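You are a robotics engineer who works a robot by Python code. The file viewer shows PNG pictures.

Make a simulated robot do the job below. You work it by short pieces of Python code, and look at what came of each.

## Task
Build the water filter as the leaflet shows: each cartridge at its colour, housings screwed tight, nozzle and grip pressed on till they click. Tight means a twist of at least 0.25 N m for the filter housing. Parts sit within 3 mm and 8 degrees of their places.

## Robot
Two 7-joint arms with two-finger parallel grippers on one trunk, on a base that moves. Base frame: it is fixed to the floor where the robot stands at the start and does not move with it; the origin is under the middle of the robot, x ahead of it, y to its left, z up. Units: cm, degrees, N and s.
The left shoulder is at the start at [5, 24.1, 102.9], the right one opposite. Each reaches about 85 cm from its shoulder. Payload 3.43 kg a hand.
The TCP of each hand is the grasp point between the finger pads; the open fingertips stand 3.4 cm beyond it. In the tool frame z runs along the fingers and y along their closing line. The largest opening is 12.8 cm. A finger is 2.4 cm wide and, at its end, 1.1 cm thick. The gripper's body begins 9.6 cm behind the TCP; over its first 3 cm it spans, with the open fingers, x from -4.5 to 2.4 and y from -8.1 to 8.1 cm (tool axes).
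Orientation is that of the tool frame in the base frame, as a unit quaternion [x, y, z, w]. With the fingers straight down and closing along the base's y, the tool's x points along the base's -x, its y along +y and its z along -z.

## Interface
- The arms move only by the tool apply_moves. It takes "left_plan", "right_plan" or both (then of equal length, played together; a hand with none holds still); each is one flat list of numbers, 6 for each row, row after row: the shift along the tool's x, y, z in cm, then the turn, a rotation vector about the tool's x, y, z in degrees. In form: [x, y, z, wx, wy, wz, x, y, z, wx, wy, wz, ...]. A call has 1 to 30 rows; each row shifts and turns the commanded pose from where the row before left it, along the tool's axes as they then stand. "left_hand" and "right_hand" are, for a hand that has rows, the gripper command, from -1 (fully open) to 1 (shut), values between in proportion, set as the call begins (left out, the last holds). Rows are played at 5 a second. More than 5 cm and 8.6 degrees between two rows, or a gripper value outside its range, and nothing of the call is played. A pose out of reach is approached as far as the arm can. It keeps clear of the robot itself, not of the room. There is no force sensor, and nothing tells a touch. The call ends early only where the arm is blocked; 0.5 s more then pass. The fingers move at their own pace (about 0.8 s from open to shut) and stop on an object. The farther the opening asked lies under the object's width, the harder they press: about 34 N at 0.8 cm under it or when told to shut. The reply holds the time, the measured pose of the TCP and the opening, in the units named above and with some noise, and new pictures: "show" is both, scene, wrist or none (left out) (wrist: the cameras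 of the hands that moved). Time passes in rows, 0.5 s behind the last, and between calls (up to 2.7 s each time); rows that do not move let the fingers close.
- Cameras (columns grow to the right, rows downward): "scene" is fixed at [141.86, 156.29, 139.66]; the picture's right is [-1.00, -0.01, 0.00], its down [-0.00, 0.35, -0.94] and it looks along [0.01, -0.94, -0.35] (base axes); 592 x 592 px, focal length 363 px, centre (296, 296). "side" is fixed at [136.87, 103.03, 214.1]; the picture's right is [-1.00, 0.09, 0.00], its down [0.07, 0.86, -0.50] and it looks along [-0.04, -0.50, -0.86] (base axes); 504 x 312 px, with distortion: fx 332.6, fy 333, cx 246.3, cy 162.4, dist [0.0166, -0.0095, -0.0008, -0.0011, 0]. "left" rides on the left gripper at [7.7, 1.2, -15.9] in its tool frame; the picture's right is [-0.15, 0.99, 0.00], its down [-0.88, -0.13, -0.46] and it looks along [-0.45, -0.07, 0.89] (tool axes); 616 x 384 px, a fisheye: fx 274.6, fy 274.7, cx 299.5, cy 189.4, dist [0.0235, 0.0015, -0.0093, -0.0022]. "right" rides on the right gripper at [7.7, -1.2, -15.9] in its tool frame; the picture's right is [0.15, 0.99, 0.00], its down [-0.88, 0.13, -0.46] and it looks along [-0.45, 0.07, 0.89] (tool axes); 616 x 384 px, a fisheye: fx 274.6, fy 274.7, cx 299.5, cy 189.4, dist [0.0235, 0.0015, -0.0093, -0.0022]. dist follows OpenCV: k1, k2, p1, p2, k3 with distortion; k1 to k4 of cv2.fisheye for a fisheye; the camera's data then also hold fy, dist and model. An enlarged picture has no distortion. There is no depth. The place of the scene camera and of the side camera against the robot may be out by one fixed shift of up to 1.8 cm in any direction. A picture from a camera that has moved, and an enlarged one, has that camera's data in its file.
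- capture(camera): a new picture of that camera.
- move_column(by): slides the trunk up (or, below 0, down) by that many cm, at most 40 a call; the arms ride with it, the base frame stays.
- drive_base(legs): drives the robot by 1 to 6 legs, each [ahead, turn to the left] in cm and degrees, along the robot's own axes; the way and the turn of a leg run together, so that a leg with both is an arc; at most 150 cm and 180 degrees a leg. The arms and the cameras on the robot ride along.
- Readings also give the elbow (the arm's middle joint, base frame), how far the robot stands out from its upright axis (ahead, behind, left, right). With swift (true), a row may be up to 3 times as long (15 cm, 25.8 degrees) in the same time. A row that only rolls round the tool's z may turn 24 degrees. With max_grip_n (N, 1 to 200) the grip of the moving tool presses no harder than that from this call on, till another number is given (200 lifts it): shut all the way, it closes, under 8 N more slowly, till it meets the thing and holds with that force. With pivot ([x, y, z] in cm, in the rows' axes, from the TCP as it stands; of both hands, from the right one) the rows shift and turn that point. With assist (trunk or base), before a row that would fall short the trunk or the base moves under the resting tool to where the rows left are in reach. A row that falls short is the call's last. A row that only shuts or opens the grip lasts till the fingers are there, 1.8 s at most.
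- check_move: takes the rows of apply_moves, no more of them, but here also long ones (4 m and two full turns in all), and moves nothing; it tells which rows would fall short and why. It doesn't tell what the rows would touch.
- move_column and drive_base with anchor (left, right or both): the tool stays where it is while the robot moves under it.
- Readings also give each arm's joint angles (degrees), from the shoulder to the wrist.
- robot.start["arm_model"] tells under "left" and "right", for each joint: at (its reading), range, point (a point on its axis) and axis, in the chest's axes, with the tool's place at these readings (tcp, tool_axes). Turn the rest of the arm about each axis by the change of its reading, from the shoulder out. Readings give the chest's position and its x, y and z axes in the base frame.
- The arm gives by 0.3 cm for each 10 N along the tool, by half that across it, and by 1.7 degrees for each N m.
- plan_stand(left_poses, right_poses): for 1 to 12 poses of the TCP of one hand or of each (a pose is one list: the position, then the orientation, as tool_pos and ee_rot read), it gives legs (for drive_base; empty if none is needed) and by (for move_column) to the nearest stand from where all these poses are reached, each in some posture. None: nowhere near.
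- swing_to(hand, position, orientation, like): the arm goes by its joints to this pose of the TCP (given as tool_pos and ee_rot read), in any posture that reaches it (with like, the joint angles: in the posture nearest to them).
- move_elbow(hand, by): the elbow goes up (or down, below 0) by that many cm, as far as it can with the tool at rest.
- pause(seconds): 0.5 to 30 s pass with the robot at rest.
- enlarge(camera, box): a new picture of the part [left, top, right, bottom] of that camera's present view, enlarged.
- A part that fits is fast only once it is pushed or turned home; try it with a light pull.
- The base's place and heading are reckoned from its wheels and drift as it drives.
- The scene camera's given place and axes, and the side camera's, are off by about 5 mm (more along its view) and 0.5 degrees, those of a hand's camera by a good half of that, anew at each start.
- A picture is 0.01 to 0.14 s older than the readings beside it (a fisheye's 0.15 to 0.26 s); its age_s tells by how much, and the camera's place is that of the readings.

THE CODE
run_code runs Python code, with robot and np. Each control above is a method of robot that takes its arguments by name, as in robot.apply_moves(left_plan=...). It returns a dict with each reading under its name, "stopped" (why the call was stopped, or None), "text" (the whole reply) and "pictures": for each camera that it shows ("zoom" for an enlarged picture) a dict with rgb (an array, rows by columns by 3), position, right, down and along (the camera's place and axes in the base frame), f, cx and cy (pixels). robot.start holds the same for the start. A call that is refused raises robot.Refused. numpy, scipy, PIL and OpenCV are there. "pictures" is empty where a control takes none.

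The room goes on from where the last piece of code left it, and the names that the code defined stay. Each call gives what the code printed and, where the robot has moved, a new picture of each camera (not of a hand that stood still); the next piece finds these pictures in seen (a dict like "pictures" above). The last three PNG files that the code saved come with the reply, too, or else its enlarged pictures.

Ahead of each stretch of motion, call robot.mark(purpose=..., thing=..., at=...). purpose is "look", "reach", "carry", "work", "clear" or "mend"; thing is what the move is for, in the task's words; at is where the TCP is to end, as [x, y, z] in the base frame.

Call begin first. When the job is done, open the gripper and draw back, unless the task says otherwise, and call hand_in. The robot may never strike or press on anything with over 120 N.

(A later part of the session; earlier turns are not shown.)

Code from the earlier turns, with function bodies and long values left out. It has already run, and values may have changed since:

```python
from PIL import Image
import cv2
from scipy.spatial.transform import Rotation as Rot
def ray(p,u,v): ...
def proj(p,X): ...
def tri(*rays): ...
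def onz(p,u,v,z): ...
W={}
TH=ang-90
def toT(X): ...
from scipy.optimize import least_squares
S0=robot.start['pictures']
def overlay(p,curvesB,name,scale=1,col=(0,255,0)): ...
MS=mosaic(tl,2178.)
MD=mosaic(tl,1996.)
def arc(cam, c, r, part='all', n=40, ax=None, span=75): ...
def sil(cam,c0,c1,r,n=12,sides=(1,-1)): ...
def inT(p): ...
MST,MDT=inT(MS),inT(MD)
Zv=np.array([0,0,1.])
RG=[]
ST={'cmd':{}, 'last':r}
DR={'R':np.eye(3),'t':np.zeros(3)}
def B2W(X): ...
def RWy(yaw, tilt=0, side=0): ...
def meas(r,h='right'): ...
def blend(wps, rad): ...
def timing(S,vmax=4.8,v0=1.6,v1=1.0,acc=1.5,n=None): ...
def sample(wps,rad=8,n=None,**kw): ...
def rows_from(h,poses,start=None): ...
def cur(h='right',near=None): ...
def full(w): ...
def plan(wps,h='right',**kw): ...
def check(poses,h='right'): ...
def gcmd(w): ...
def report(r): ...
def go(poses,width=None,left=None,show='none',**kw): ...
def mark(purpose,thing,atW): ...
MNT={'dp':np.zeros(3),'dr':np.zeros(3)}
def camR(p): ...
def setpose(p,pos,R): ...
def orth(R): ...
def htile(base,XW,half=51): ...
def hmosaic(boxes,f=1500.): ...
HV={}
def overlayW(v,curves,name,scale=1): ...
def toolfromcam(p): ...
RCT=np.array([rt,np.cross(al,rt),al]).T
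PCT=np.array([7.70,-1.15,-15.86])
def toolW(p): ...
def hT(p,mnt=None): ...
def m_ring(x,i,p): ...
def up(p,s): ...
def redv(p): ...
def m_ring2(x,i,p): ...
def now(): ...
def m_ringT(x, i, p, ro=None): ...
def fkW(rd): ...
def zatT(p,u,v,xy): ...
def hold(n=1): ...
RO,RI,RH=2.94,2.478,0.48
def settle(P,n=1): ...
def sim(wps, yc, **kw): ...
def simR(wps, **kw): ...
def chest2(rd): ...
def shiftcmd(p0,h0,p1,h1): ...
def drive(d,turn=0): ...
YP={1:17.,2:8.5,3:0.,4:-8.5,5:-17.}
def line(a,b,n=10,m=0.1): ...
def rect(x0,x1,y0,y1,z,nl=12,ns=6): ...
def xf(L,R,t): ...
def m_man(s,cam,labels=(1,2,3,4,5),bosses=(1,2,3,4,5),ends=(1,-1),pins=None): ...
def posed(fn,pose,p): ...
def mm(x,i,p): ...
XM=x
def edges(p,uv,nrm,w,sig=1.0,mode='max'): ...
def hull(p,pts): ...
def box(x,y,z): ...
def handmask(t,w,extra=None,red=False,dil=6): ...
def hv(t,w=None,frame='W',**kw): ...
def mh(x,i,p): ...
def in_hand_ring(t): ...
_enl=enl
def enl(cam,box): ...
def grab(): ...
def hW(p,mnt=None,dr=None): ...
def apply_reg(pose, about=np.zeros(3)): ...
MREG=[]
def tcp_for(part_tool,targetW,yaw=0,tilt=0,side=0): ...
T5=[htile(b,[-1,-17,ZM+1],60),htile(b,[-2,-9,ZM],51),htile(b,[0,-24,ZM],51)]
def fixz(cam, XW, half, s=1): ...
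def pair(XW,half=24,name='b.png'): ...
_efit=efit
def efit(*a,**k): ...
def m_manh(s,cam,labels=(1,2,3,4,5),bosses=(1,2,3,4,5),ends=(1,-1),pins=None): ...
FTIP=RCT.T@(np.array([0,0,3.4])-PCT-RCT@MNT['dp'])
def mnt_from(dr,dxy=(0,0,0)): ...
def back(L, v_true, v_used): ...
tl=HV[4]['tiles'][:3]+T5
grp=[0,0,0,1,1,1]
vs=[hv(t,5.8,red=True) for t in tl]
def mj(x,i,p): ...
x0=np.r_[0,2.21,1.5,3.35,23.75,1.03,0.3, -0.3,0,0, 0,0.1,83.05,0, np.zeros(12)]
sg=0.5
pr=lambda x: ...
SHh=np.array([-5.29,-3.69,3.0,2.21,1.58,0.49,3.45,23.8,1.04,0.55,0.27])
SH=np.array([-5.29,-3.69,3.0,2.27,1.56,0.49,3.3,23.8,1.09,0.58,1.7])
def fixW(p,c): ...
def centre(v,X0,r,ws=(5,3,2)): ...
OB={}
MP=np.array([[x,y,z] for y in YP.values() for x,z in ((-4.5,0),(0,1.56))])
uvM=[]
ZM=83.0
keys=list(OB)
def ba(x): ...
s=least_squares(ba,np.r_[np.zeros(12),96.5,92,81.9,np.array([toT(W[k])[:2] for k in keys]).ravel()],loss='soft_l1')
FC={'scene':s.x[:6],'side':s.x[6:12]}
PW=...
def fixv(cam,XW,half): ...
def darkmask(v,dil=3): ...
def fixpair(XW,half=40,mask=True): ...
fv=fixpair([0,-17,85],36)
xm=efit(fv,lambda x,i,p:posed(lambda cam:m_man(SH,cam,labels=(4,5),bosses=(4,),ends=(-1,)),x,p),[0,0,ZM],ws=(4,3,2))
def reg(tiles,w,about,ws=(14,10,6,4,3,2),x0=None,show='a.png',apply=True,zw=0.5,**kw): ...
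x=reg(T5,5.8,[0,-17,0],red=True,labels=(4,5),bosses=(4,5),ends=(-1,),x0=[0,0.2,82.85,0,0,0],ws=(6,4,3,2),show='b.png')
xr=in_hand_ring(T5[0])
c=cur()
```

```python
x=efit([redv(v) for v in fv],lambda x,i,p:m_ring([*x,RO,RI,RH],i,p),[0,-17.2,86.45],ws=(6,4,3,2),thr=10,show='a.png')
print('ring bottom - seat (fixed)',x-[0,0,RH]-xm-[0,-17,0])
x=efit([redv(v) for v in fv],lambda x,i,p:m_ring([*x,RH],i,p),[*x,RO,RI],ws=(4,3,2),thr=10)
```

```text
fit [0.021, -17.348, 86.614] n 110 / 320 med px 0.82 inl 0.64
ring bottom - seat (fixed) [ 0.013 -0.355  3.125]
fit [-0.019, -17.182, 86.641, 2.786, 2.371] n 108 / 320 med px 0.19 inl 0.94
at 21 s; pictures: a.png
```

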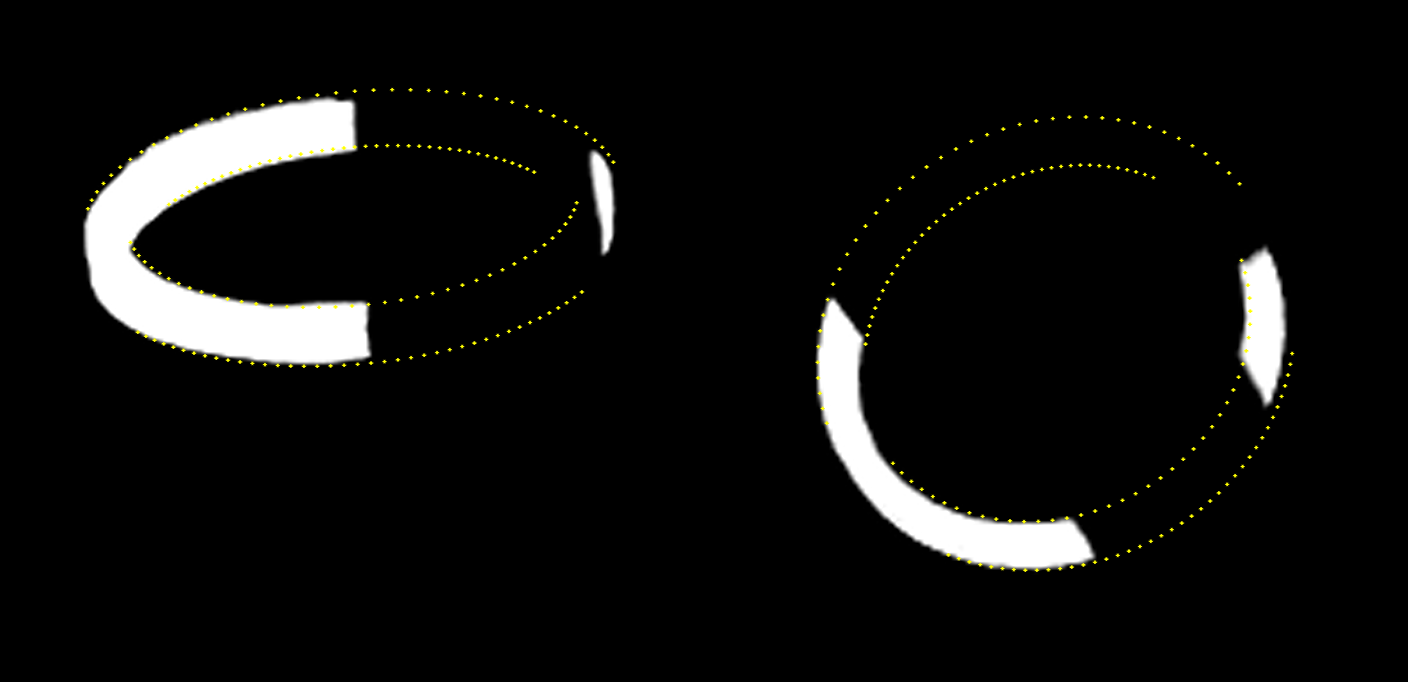

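```python
def m_ring3(x,i,p):
    c=np.array(x[:3]); cam=p['position']; ro,ri,rh=x[3:6]
    return [arc(cam,c,ro,'far',span=88),arc(cam,c,ri,'near',span=75),arc(cam,c-Zv*rh,ro,'near',span=88),arc(cam,c-Zv*rh,ri,'far',span=65),sil(cam,c,c-Zv*rh,ro,6)]
def nonfinger(v):
    im=v['rgb'].astype(float); red=(im[...,0]>1.5*im[...,1])
    dark=(im.sum(2)<250)&~red
    dark=cv2.morphologyEx(dark.astype(np.uint8),cv2.MORPH_OPEN,np.ones((5,5),np.uint8))
    return cv2.dilate(dark,np.ones((7,7),np.uint8))>0
def linred(v):
    q=dict(v); im=v['rgb'].astype(np.float32); f=np.clip((im[...,0]-im[...,1])*2+30,0,255)
    q['rgb']=np.dstack([f]*3).astype(np.uint8); return q
fv2=[dict(v,mask=nonfinger(v)) for v in fv]
x=efit(fv2,m_ring3,[0,-17.25,86.62,2.85,2.42,0.47],ws=(4,3,2),thr=4,show='a.png')
x=efit([linred(v) for v in fv2],m_ring3,[0,-17.25,86.62,2.85,2.42,0.47],ws=(4,3,2),thr=4)
c=cur()
def tipbox(c,w):
    R=RWy(*c[3:]); L=[]
    for s in (1,-1):
        P=np.array([[1.2,s*w/2,3.4],[1.2,s*(w/2+1.1),3.4],[-1.2,s*(w/2+1.1),3.4],[-1.2,s*w/2,3.4],[1.2,s*w/2,3.4]]); L.append(P@R.T+c[:3])
    return L
v=up(fixv('scene',[0,-17,85],18),1.5); overlay(v,tipbox(c,5.8),'b.png')
```

```text
fit [0.021, -17.292, 86.63, 2.903, 2.454, 0.563] n 162 / 344 med px 0.25 inl 0.88
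fit [0.037, -17.305, 86.631, 2.896, 2.47, 0.574] n 137 / 344 med px 0.25 inl 0.90
at 21 s; pictures: a.png, b.png
```

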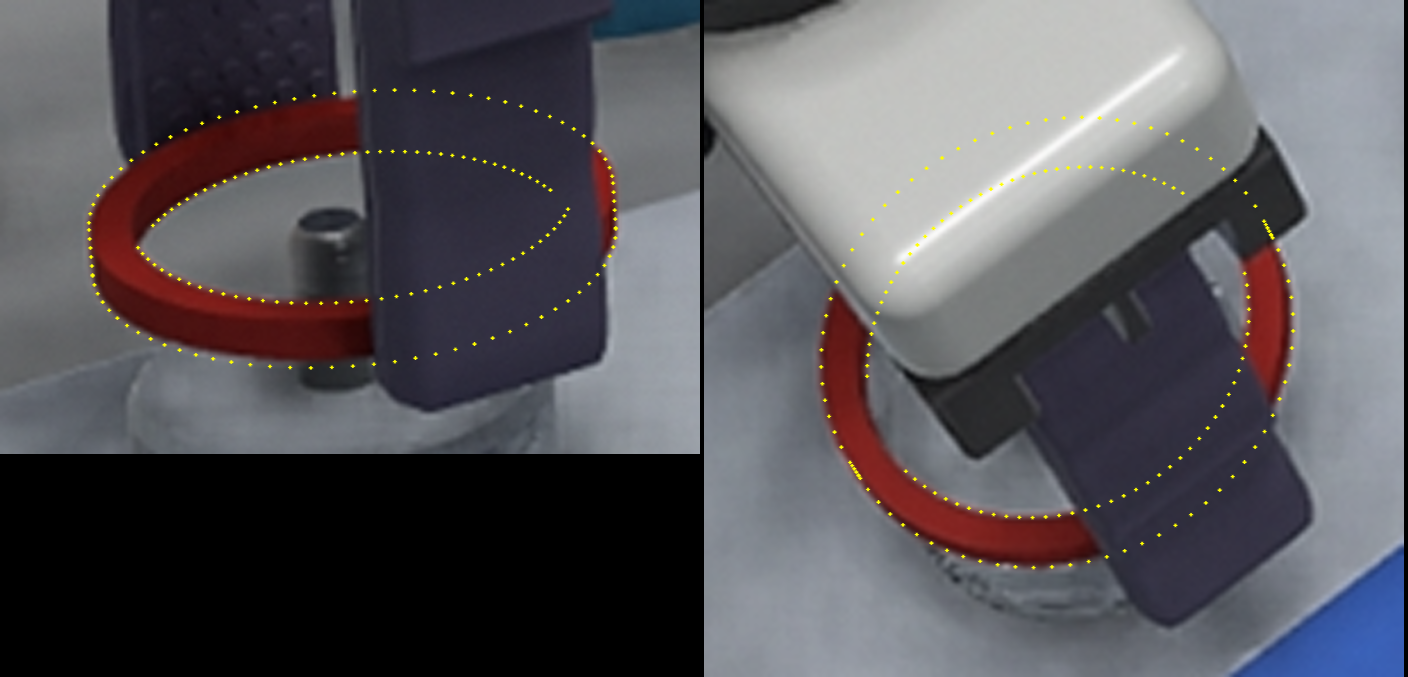

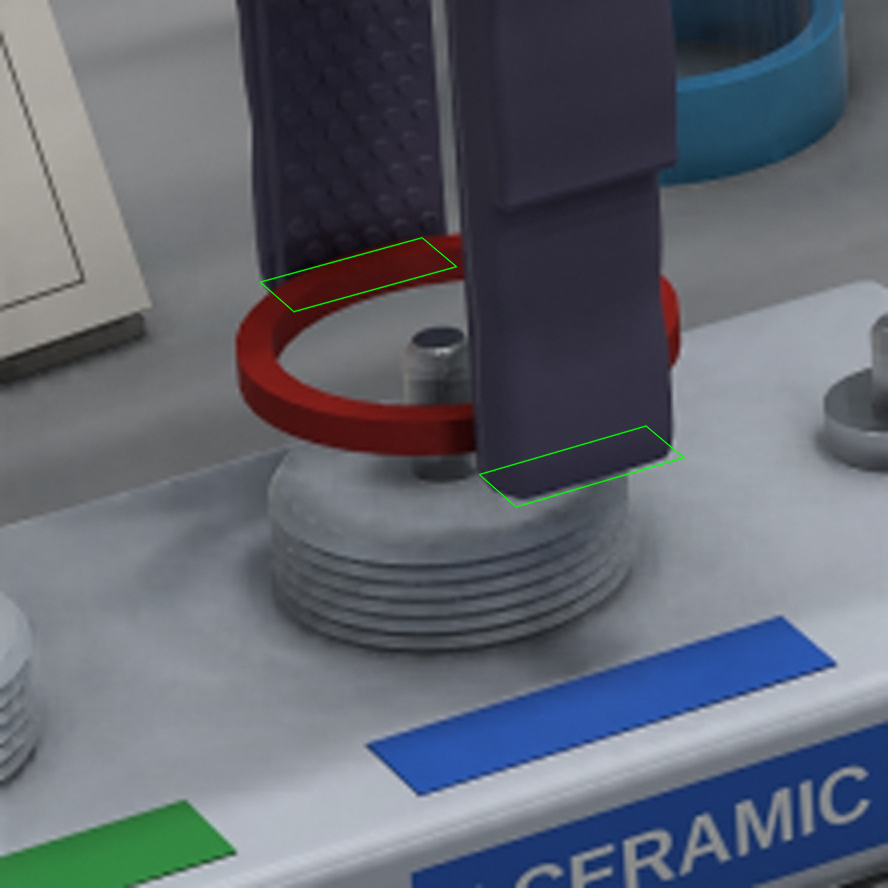

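```python
RO,RI,RH=2.9,2.445,0.47
xr=in_hand_ring(T5[0])
def insert_path(g,zs,first=0.6):
    # lateral error is taken out over the first rows, then straight down; zs: heights above the final pose
    c=cur(); P=[]
    for i,z in enumerate(zs):
        f=min(1,first+ (1-first)*i) ; q=c+(g-c)*f; q[2]=g[2]+z; P.append(q)
    return np.array(P)
g=tcp_for(xr,[0,-17,0]); g[1]-=0.02; g[2]=ZM+3.4+0.04
print(cur(),g)
P=settle(insert_path(g,[2.5,1.9,1.3,0.7,0.25,0.05,0]))
mark('carry','O-ring',g)
r=go(P)
b,t,R=now()
t6=htile(b,[-1,-17,ZM+1],60); Image.fromarray(t6['rgb']).save('a.png'); in_hand_ring(t6)
pair([0,-17,84],20);
```

```text
fit [-0.044, 0.012, 2.694] n 159 / 160 med px 0.50 inl 0.79
[  0.015 -17.391  89.338  -0.094  -0.      0.   ] [  0.012 -17.064  86.44    0.      0.      0.   ]
t 22.9 stopped: None 
 tcp [  0.048 -16.911  86.418] [-0.026 -0.     0.   ] | meas-cmd [ 0.036  0.153 -0.022] [-0.026  0.     0.   ] | w 5.71
 q [87.2, 56.7, -106.0, 78.8, -87.9, 71.7, -157.0] elbow [  9.214 -44.021 119.498] chest [-39.351 -68.514 120.888]
now [  0.081 -16.982  86.447] [-0.206  0.06   0.008] | -cmd [0.07  0.082 0.007] [-0.206  0.06   0.008]
fit [-0.119, 0.012, 2.986] n 96 / 160 med px 0.31 inl 0.82
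at 23 s; pictures: scene, right, side, a.png, b.png
```

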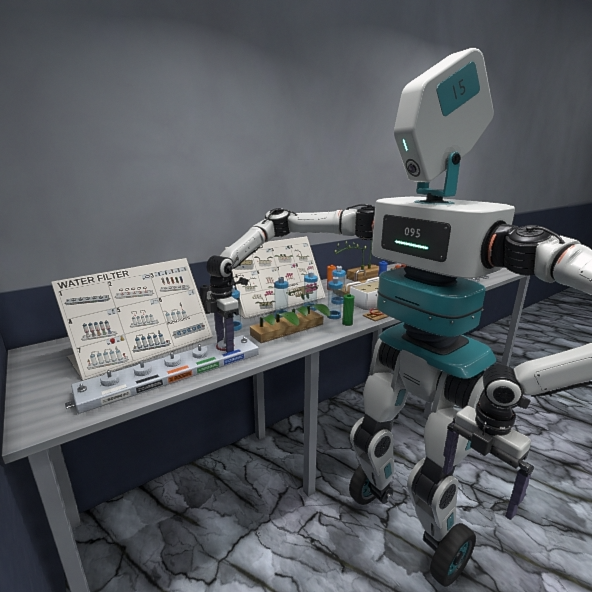

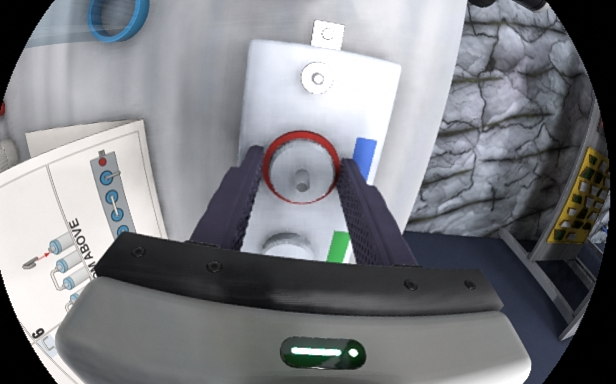

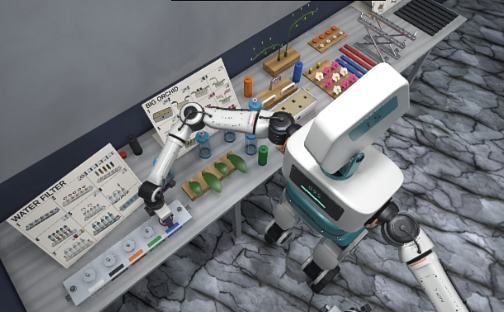

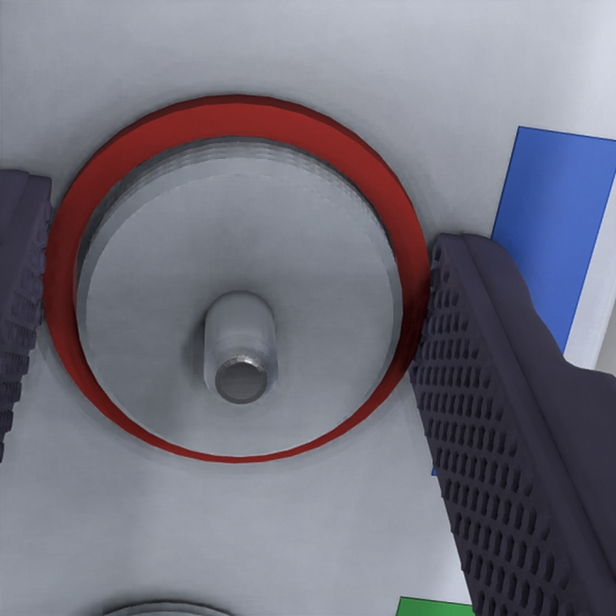

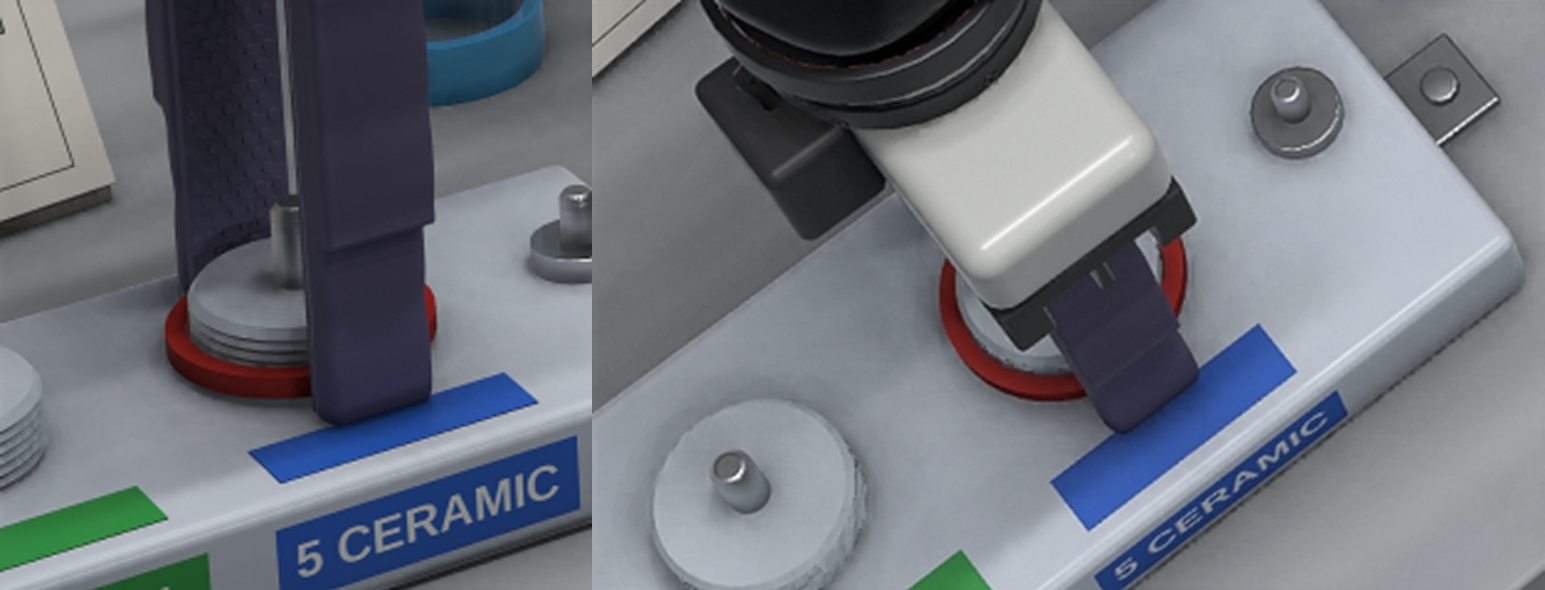

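```python
mark('clear','O-ring',[-5,-30,104])
r=go(hold(1),width=7.0)
def m_seated(x,i,p):
    c=np.array(x[:3]); cam=p['position']
    return [arc(cam,c-Zv*RH,RO,'near',span=88),arc(cam,c,RO,'near',span=88),arc(cam,c,RO,(90,125),8),arc(cam,c,RO,(-125,-90),8)]
def ring_seat(k,show='a.png'):
    fv=[fixv(c,[0,YP[k],83.5],36) for c in ('scene','side')]; fv=[dict(v,mask=nonfinger(v)) for v in fv]
    x=efit(fv,m_seated,[0,YP[k],ZM+RH+0.05],ws=(5,3,2),thr=4,show=show); print('ring',k,'off',x-[0,YP[k],ZM+RH])
ring_seat(5)
```

```text
t 23.9 stopped: None 
 tcp [  0.048 -16.911  86.418] [-0.026 -0.     0.   ] | meas-cmd [ 0.036  0.153 -0.022] [-0.026  0.     0.   ] | w 7.06
 q [87.2, 56.7, -106.0, 78.8, -87.9, 71.7, -157.0] elbow [  9.214 -44.021 119.498] chest [-39.351 -68.514 120.888]
fit [0.068, -17.018, 83.475] n 100 / 192 med px 0.18 inl 0.83
ring 5 off [ 0.068 -0.018  0.005]
at 24 s; pictures: scene, right, side, a.png
```

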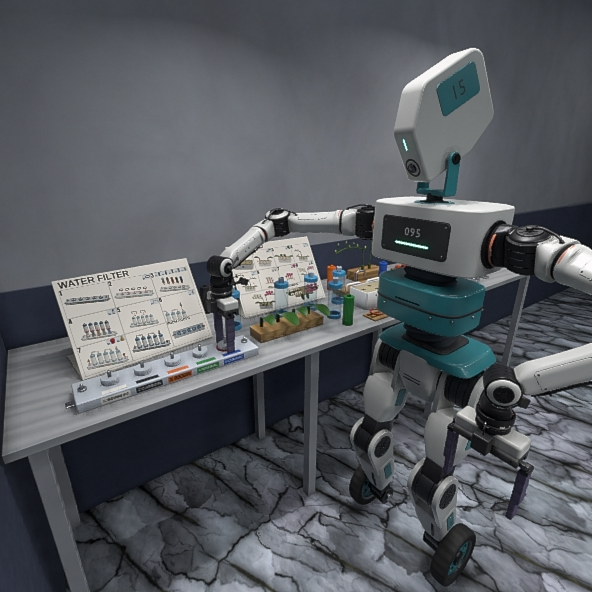

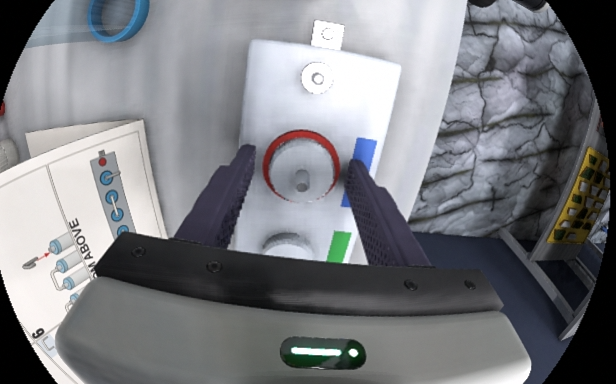

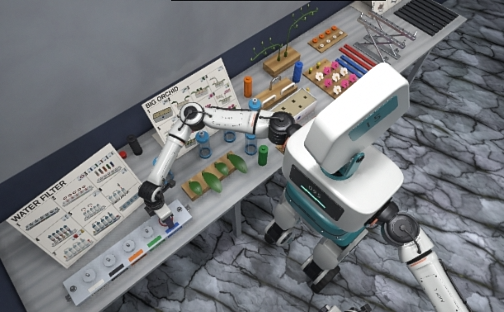

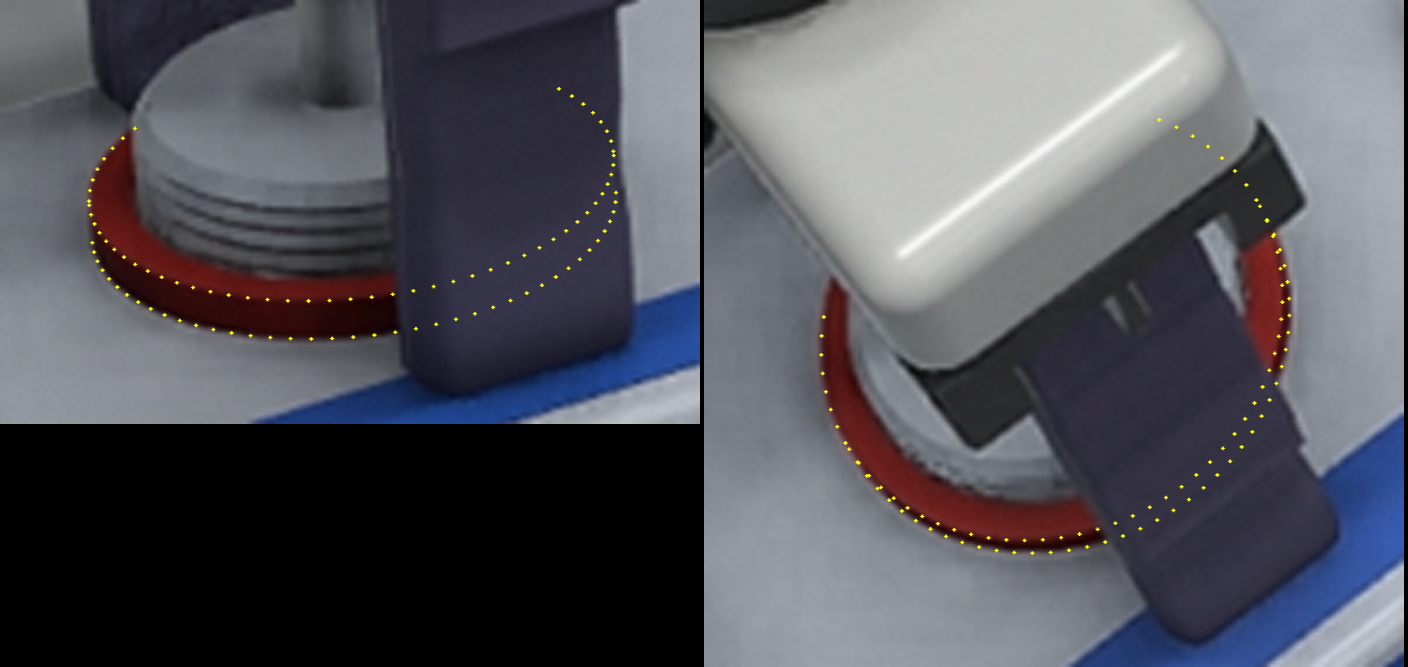

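```python
def base():
    p,h=chest2(ST['last']); return B2W(p)[:2],h-TH-90+np.degrees(np.arctan2(DR['R'][1,0],DR['R'][0,0]))
print(base())
def to_travel(xr,z=99,xW=-5.9,up=5,yaw=0):
    c=cur(); (bx,by),h=base()
    return plan([[c[0],c[1],c[2]+up+4,c[3]],[xW,by+xr,z,yaw]],rad=up+1,v0=1.5,v1=1.8)
P=to_travel(36); print(len(P),check(P)); print(P[:,:3])
mark('clear','O-ring',P[-1])
r=go(P)
mark('reach','O-ring',[-6,-103,85])
r=drive((-102.8-cur()[1])/1.02,-0.5)
print(base())
b,t,R=now()
t7=htile(b,[-6,-103,82],60); Image.fromarray(t7['rgb']).save('a.png')
```

```text
(array([-39.351, -68.514]), np.float64(0.9881516608873777))
8 every row is in reach
[[  0.012 -17.064  87.713]
 [  0.    -17.093  90.259]
 [ -0.408 -18.16   93.856]
 [ -1.552 -21.149  96.267]
 [ -2.965 -24.842  97.232]
 [ -4.388 -28.562  98.089]
 [ -5.366 -31.119  98.679]
 [ -5.9   -32.514  99.   ]]
t 25.9 stopped: None 
 tcp [ -5.843 -32.457  98.798] [-0.135  0.218 -0.071] | meas-cmd [ 0.057  0.057 -0.202] [-0.135  0.218 -0.071] | w 7.06
 q [102.8, 78.4, -100.8, 124.4, -87.1, 90.0, -133.1] elbow [ 14.75  -54.551 122.288] chest [-39.349 -68.528 120.938]
moved 70.08020833302368 heading 37.12772691331473 -> 37.14378034122651
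t 29.7 stopped: None 
 tcp [  -4.268 -102.575   98.708] [-0.026 -0.     0.   ] | meas-cmd [-0.024 -0.01  -0.292] [-0.042  0.     0.   ] | w 7.06
 q [102.8, 78.3, -100.7, 124.1, -86.9, 90.1, -133.4] elbow [  16.073 -124.608  122.338] chest [ -37.682 -138.589  120.818]
(array([ -37.682, -138.589]), np.float64(1.0087734645276025))
now [  -4.264 -102.603   98.738] [-0.228 -0.074 -0.021] | -cmd [-0.021 -0.038 -0.262] [-0.244 -0.074 -0.021]
at 30 s; pictures: scene, right, left, side, a.png
```

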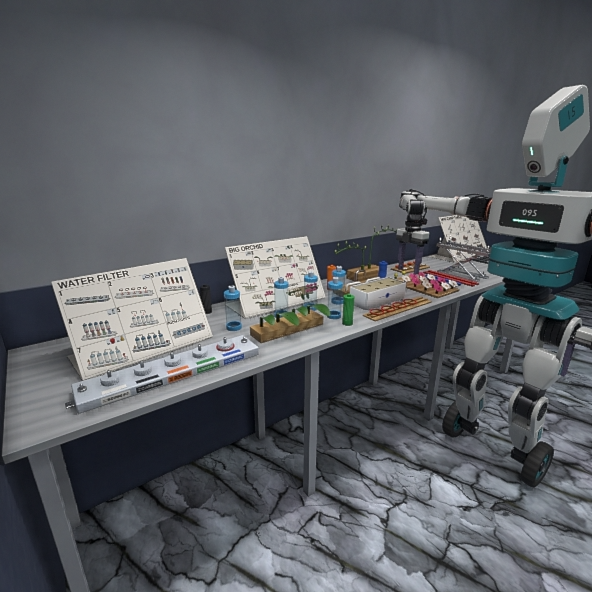

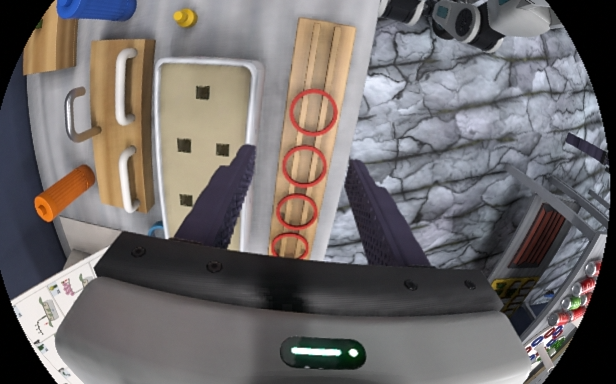

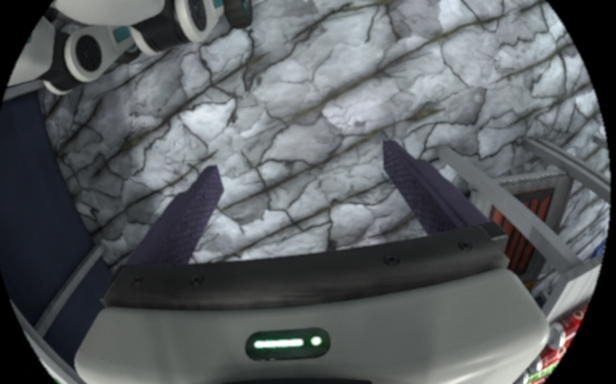

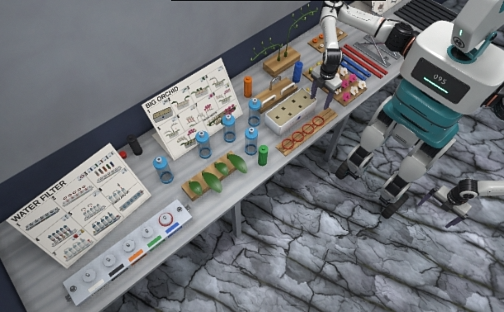

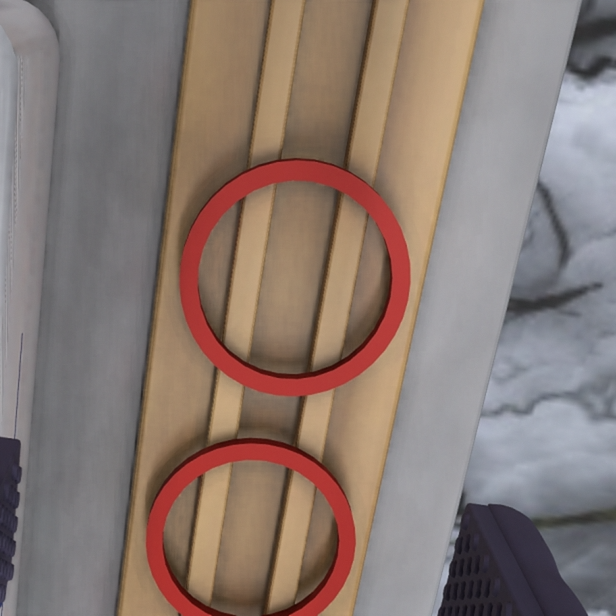

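```python
def find_ring(t,uv=None,guess=None,z=82.3):
    v=redv(hv(t,7.0)); m=(v['rgb'][...,0]>128).astype(np.uint8)
    n,lab,st,cen=cv2.connectedComponentsWithStats(1-m,connectivity=4)
    best=None
    for i in range(1,n):
        x,y,w,h,a=st[i]
        if a<3000 or x==0 or y==0 or x+w>=m.shape[1] or y+h>=m.shape[0]: continue
        X=onz(v,cen[i][0]+.5,cen[i][1]+.5,z-0.23); d=np.linalg.norm(X[:2]-guess[:2])
        if best is None or d<best[0]: best=(d,X)
    return efit([v],lambda x,i,p:m_ring([*x,RO,RI,RH],i,p),[*best[1][:2],z],ws=(8,5,3,2),thr=10)
x=find_ring(t7,guess=np.array([-6,-103]))
def pick_ring(x,zt):
    g=np.array([x[0],x[1],zt+2.8,0,0,0.])
    P=settle(plan([g+[0,0,6,0,0,0],g],rad=5,v1=0.4,acc=1.2,vmax=4))
    mark('reach','O-ring',g); r=go(P)
    b,t,R=now(); t8=enl('right',[248,112,352,216]); xr=efit([redv(hv(t8,7.0,'T'))],m_ringT,[0,0,2.8],ws=(16,8,5,3,2),thr=10)
    return xr
xr=pick_ring(x,(x[2]+82.35)/2)
if abs(xr[0])<0.5 and abs(xr[1])<0.45 and 2.45<xr[2]<3.0:
    r=go(hold(1),width=0,max_grip_n=20)
    t8=enl('right',[248,112,352,216]); xr=in_hand_ring(t8); Image.fromarray(t8['rgb']).save('a.png')
```

```text
fit [-5.595, -104.182, 82.2] n 160 / 160 med px 0.16 inl 0.99
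t 32.1 stopped: None 
 tcp [  -5.73  -104.306   85.048] [-0.026 -0.     0.   ] | meas-cmd [-0.134 -0.124 -0.026] [-0.026  0.     0.   ] | w 7.06
 q [84.2, 74.5, -109.4, 123.2, -105.6, 70.3, -127.2] elbow [  15.64  -122.843  119.228] chest [ -37.795 -138.742  120.798]
now [  -5.602 -104.364   85.039] [-0.133  0.008 -0.022] | -cmd [-0.007 -0.182 -0.036] [-0.133  0.008 -0.022]
fit [0.01, -0.053, 2.75] n 157 / 160 med px 0.29 inl 0.96
t 33.4 stopped: None 
 tcp [  -5.796 -104.295   84.958] [-0.135  0.035  0.109] | meas-cmd [-0.201 -0.113 -0.116] [-0.135  0.035  0.109] | w 5.73
 q [84.1, 74.3, -109.3, 123.1, -105.6, 70.2, -127.1] elbow [  15.511 -122.613  118.928] chest [ -37.795 -138.742  120.798]
fit [0.153, 0.008, 2.691] n 156 / 160 med px 0.45 inl 0.85
at 33 s; pictures: scene, right, side, a.png
```

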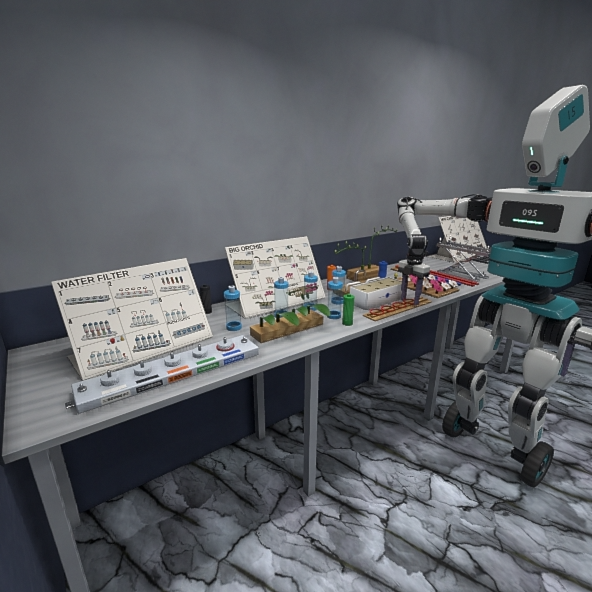

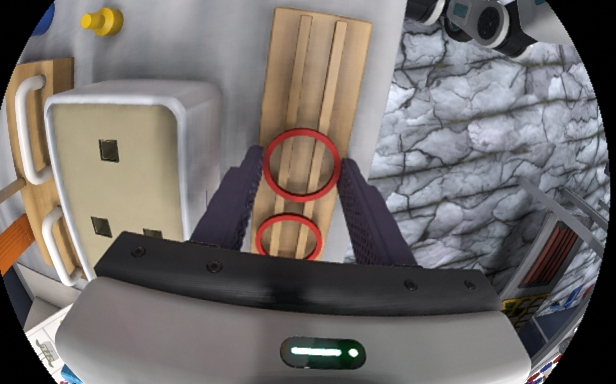

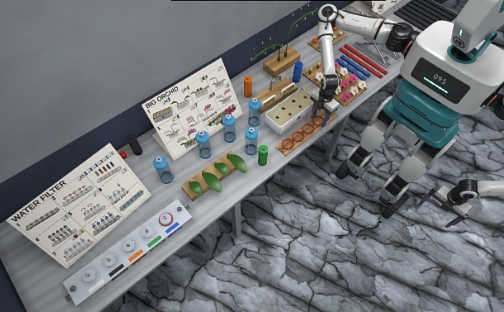

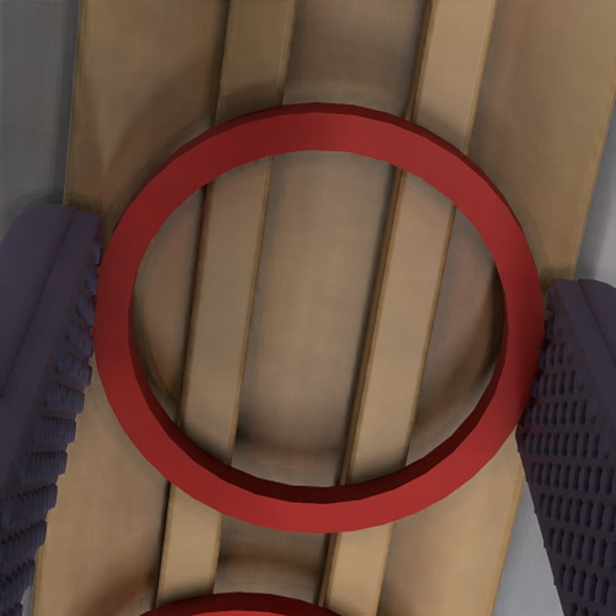

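```python
def carry_ring(k,turn=-0.9):
    P=to_travel(50,z=99,xW=cur()[0],up=6); 
    mark('carry','O-ring',[0,YP[k],86.4]); r=go(P)
    r=drive((YP[k]-4-cur()[1])/1.025,turn); print(base())
    b,t,R=now()
    T=[htile(b,[-2,YP[k]+dy,ZM+1],51) for dy in (-8,4)]
    return b,T
b,T=carry_ring(4)
Image.fromarray(np.hstack([t['rgb'] for t in T])).save('a.png')
```

```text
t 35.5 stopped: None 
 tcp [ -5.781 -88.741  99.058] [-0.135 -0.109  0.035] | meas-cmd [-0.186  0.001  0.058] [-0.135 -0.109  0.035] | w 5.73
 q [99.5, 55.7, -99.9, 91.7, -84.7, 87.9, -143.5] elbow [  10.642 -114.155  123.608] chest [ -37.662 -138.814  120.758]
moved 76.65026092584422 heading 37.14378034122651 -> 36.68539849352322
t 39.6 stopped: None 
 tcp [ -6.003 -12.48   99.078] [-0.497  0.109 -0.035] | meas-cmd [-0.025 -0.126  0.078] [-0.039  0.109 -0.035] | w 5.73
 q [99.5, 55.8, -99.9, 91.8, -84.7, 87.9, -143.5] elbow [  9.466 -37.742 123.498] chest [-38.445 -62.168 120.808]
(array([-38.445, -62.168]), np.float64(0.550391616824309))
now [ -6.083 -12.352  99.094] [-0.579  0.036  0.047] | -cmd [-0.104  0.002  0.094] [-0.12   0.036  0.047]
at 40 s; pictures: scene, right, left, side, a.png
```

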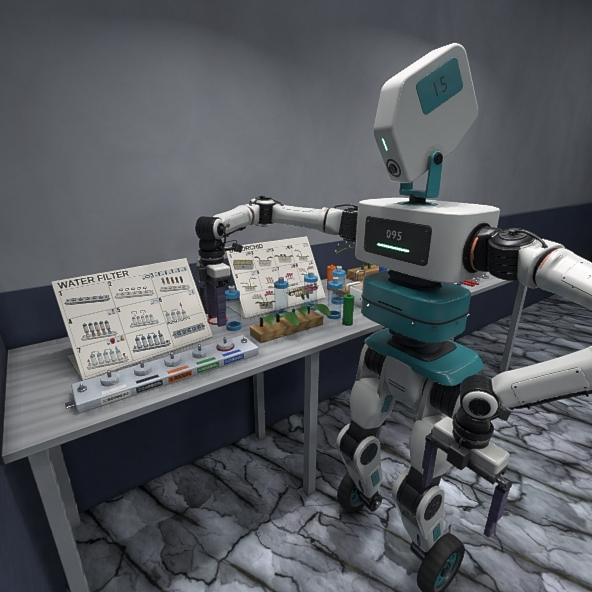

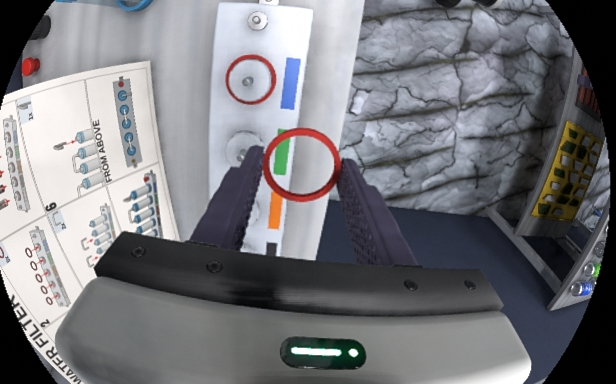

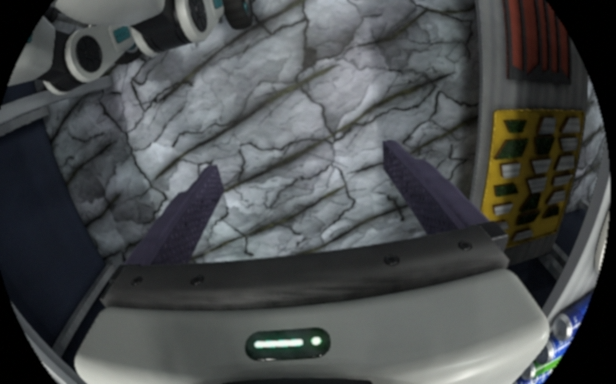

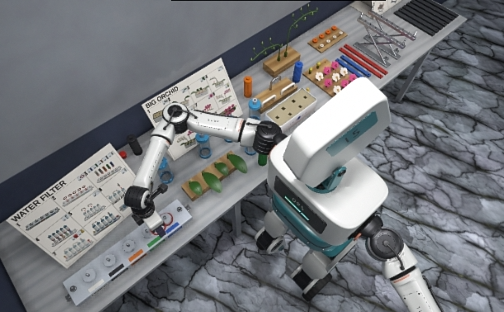

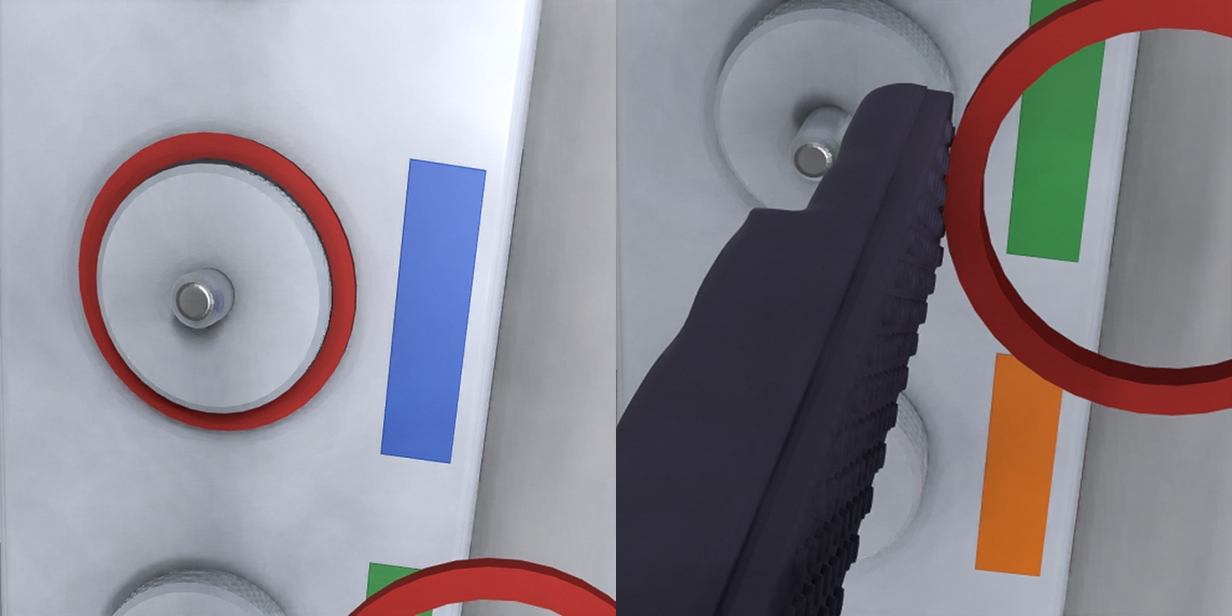

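```python
def coarse(b,w,rng=3.0,**hk):
    v=hv(b,w,dil=2,**hk); s=0.1
    xs=np.arange(-7-rng,-2+rng,s); ys=np.arange(-22-rng,22+rng,s); X,Y=np.meshgrid(xs,ys,indexing='ij')
    uv=(proj(v,np.c_[X.ravel(),Y.ravel(),np.full(X.size,ZM)])-0.5).astype(np.float32); mu,mv=uv[:,0].reshape(X.shape),uv[:,1].reshape(X.shape)
    im=cv2.remap(v['rgb'],mu,mv,cv2.INTER_LINEAR).astype(np.float32)
    ok=cv2.remap((~v['mask']).astype(np.uint8),mu,mv,cv2.INTER_NEAREST).astype(np.float32)*(mv<255)
    f=np.clip(((im.max(2)-im.min(2))/(im.max(2)+1)-0.2)/0.2,0,1); f=np.maximum(f,np.clip((110-im.max(2))/20,0,1))
    n=int(round(rng/s)); Xi,Yi=X[n:-n,n:-n],Y[n:-n,n:-n]; tm=np.zeros(Xi.shape,np.float32)
    for k in (2,3,4,5):
        tm[(Xi>-5.8)&(Xi<-3.2)&(abs(Yi-YP[k])<3.8)]=-1
        tm[(Xi>-5.29)&(Xi<-3.69)&(abs(Yi-YP[k])<3)]=1
    sc=cv2.matchTemplate(((f-0.5)*ok).astype(np.float32),tm,cv2.TM_CCORR); i,j=np.unravel_index(sc.argmax(),sc.shape)
    print('coarse',round((i-n)*s,2),round((j-n)*s,2),int(sc.max())); return np.r_[(i-n)*s,(j-n)*s,ZM,0,0,0]
def near(k): return tuple(j for j in (k-1,k,k+1) if 1<=j<=5)
def hover_ring(k,b,T,xr):
    reg(T,5.8,[0,YP[k],0],x0=coarse(b,5.8,red=True),red=True,labels=near(k),bosses=near(k),ends=(),ws=(12,8,5,3,2))
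    g=tcp_for(xr,[0,YP[k],0]); g[2]=ZM+3.4+2.4
    P=settle(plan([g+[0,0,4.5,0,0,0],g],rad=4.5,v1=0.4,acc=1.3))
    mark('carry','O-ring',g-[0,0,2.4,0,0,0]); r=go(P)
    b,t,R=now()
    T=[htile(b,[-1,YP[k],ZM+1],60),htile(b,[-2,YP[k]+8,ZM],51),htile(b,[-2,YP[k]-7.5,ZM],51)]
    reg(T,5.8,[0,YP[k],0],red=True,labels=near(k),bosses=near(k),ends=(),ws=(14,8,5,3,2),show='b.png')
    xr=in_hand_ring(T[0])
    c=cur(); print('ring bottom - seat',c[:3]+RWy(*c[3:])@(xr+[0,0,RH])-[0,YP[k],ZM])
    return xr
xr=hover_ring(4,b,T,xr)
```

```text
coarse 0.3 -0.1 2321
fit [0.273, -0.112, 83.01, 0.243, 0.163, 0.227] n 162 / 540 med px 0.13 inl 0.98
seen at [ 0.307 -8.612 82.974] rot [0.243 0.163 0.227]
DR [-1.42  -1.202  0.004] 0.25033190294580715
t 41.1 stopped: None 
 tcp [ 0.039 -8.286 88.824] [-0.252  0.147 -0.289] | meas-cmd [0.031 0.061 0.024] [-0.252  0.147 -0.289] | w 5.73
 q [87.2, 53.0, -101.6, 73.9, -88.0, 76.2, -158.5] elbow [  8.31  -36.604 119.354] chest [-38.922 -61.896 120.694]
now [ 0.207 -8.402 88.83 ] [-0.387  0.211 -0.146] | -cmd [ 0.199 -0.055  0.03 ] [-0.387  0.211 -0.146]
fit [-0.021, 0.139, 82.812, -0.017, 0.105, -0.101] n 189 / 810 med px 0.28 inl 0.96
seen at [-0.035 -8.361 82.815] rot [-0.017  0.105 -0.101]
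DR [-1.397 -1.344  0.19 ] 0.35094250437714436
fit [0.138, 0.01, 2.721] n 158 / 160 med px 0.42 inl 0.89
ring bottom - seat [ 0.034 -0.124  2.794]
at 41 s; pictures: scene, right, side, a.png, b.png
```

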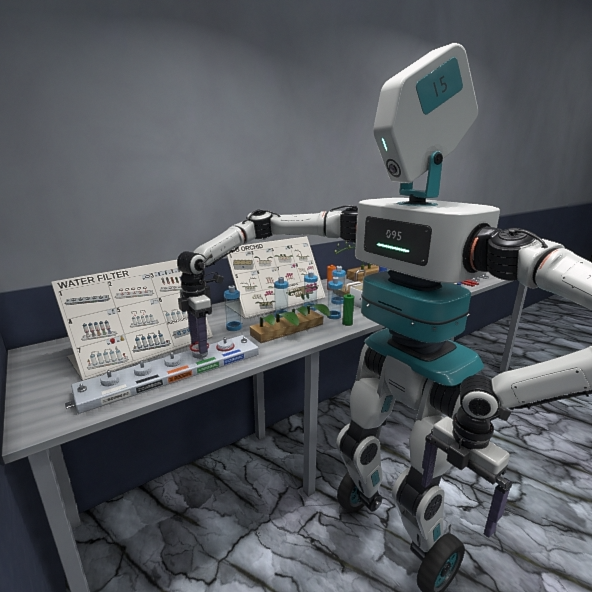

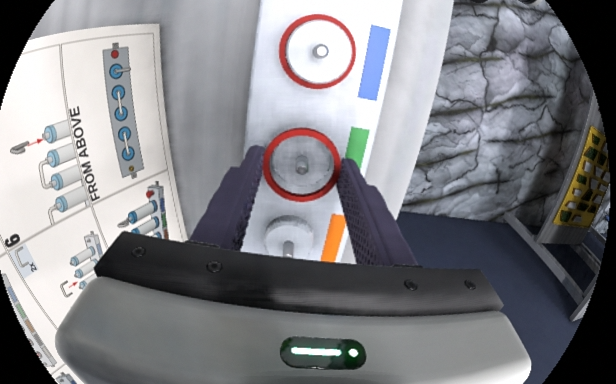

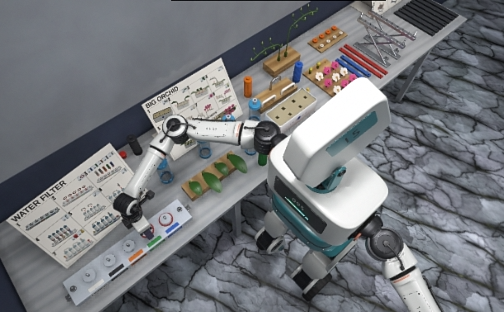

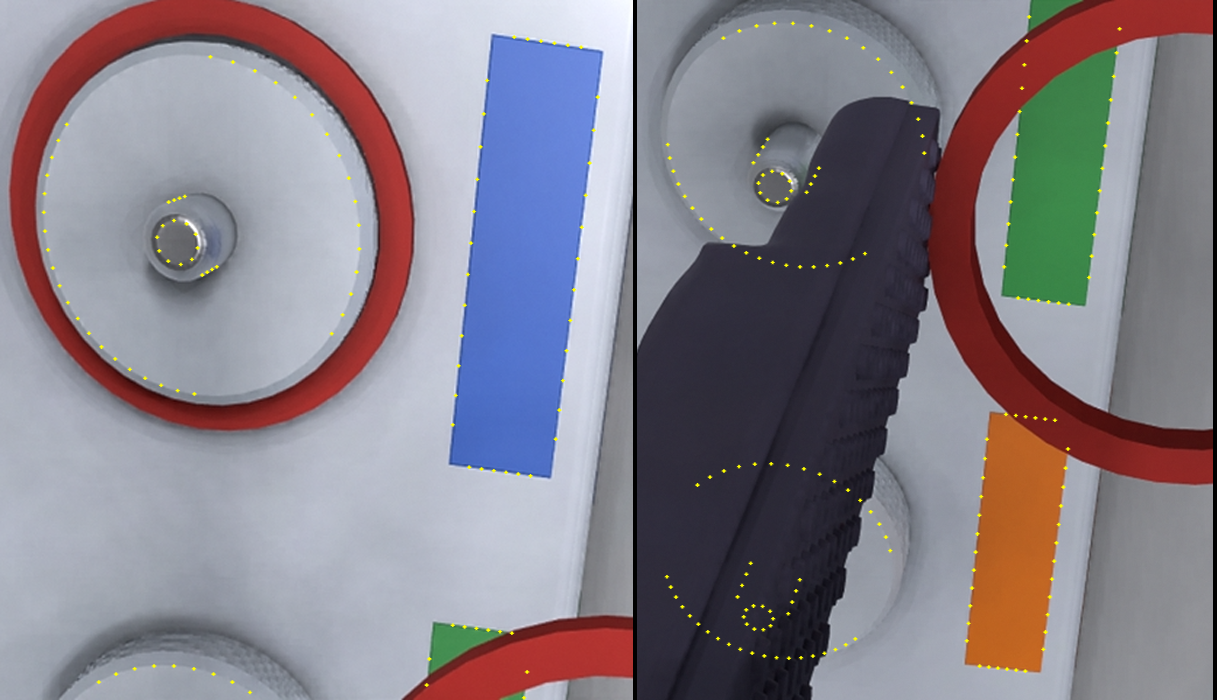

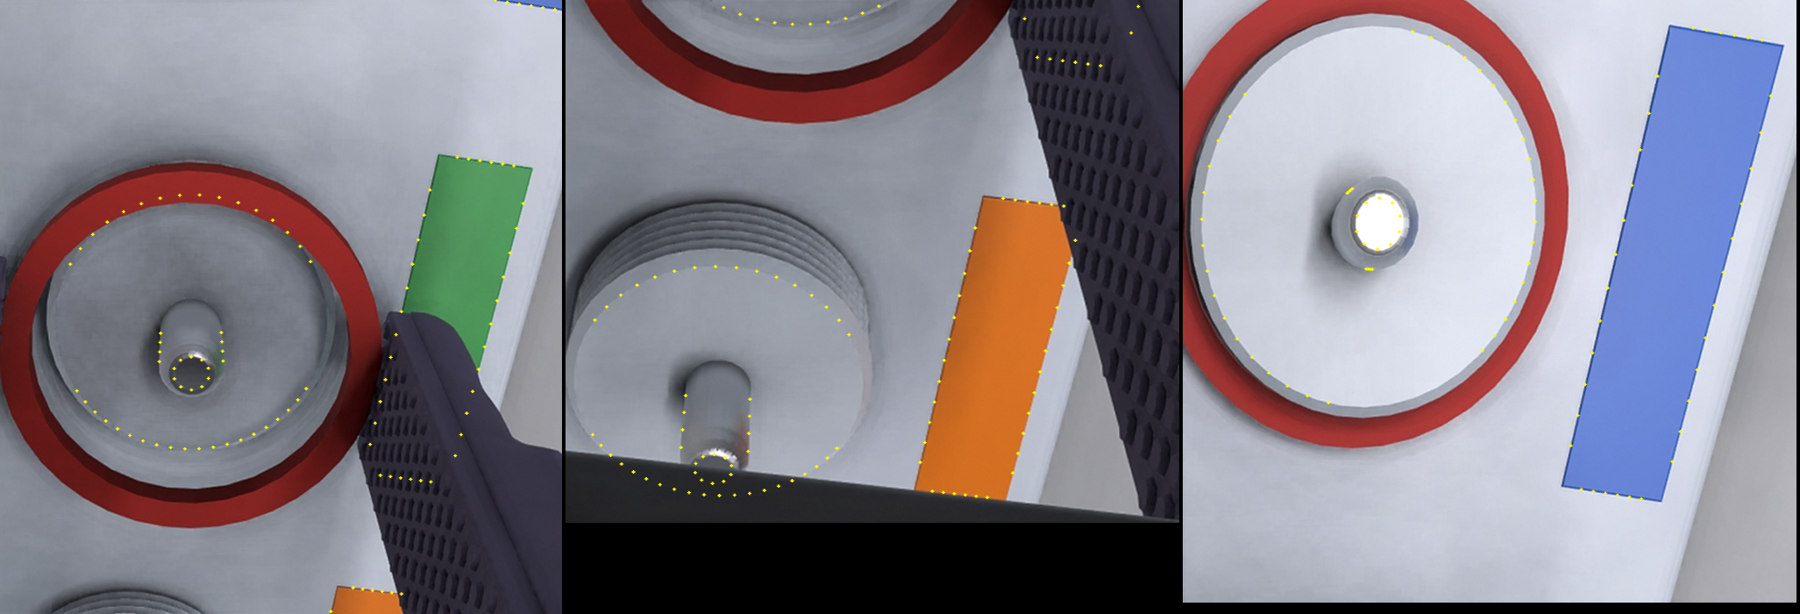

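```python
def place_ring(k,xr):
    g=tcp_for(xr,[0,YP[k],0]); g[2]=ZM+3.4+0.12
    P=insert_path(g,[2.0,1.4,0.8,0.3,0.05,0])
    mark('carry','O-ring',g); r=go(P)
    dz=B2W(meas(r)[0])[2]-g[2]
    pair([0,YP[k],84],20)
    return dz
dz=place_ring(4,xr)
if dz<0.25:
    mark('clear','O-ring',[-5.9,base()[0][1]+36,99]); r=go(hold(1),width=7.0); ring_seat(4)
```

```text
t 42.5 stopped: None 
 tcp [ 0.018 -8.384 86.58 ] [-0.152  0.147 -0.289] | meas-cmd [ 0.007 -0.022  0.06 ] [-0.152  0.147 -0.289] | w 5.73
 q [84.5, 51.8, -101.9, 71.9, -88.4, 73.5, -159.1] elbow [  8.105 -36.38  118.75 ] chest [-38.788 -62.131 120.88 ]
t 43.3 stopped: None 
 tcp [ 0.021 -8.362 86.57 ] [-0.008  0.109 -0.036] | meas-cmd [0.011 0.    0.05 ] [-0.008  0.109 -0.036] | w 7.04
 q [84.5, 51.8, -101.8, 71.8, -88.3, 73.5, -159.3] elbow [  8.385 -36.015 118.66 ] chest [-38.79  -62.117 120.88 ]
fit [-0.003, -8.438, 83.457] n 110 / 192 med px 0.28 inl 0.86
ring 4 off [-0.003  0.062 -0.013]
at 43 s; pictures: scene, right, side, b.png, a.png
```

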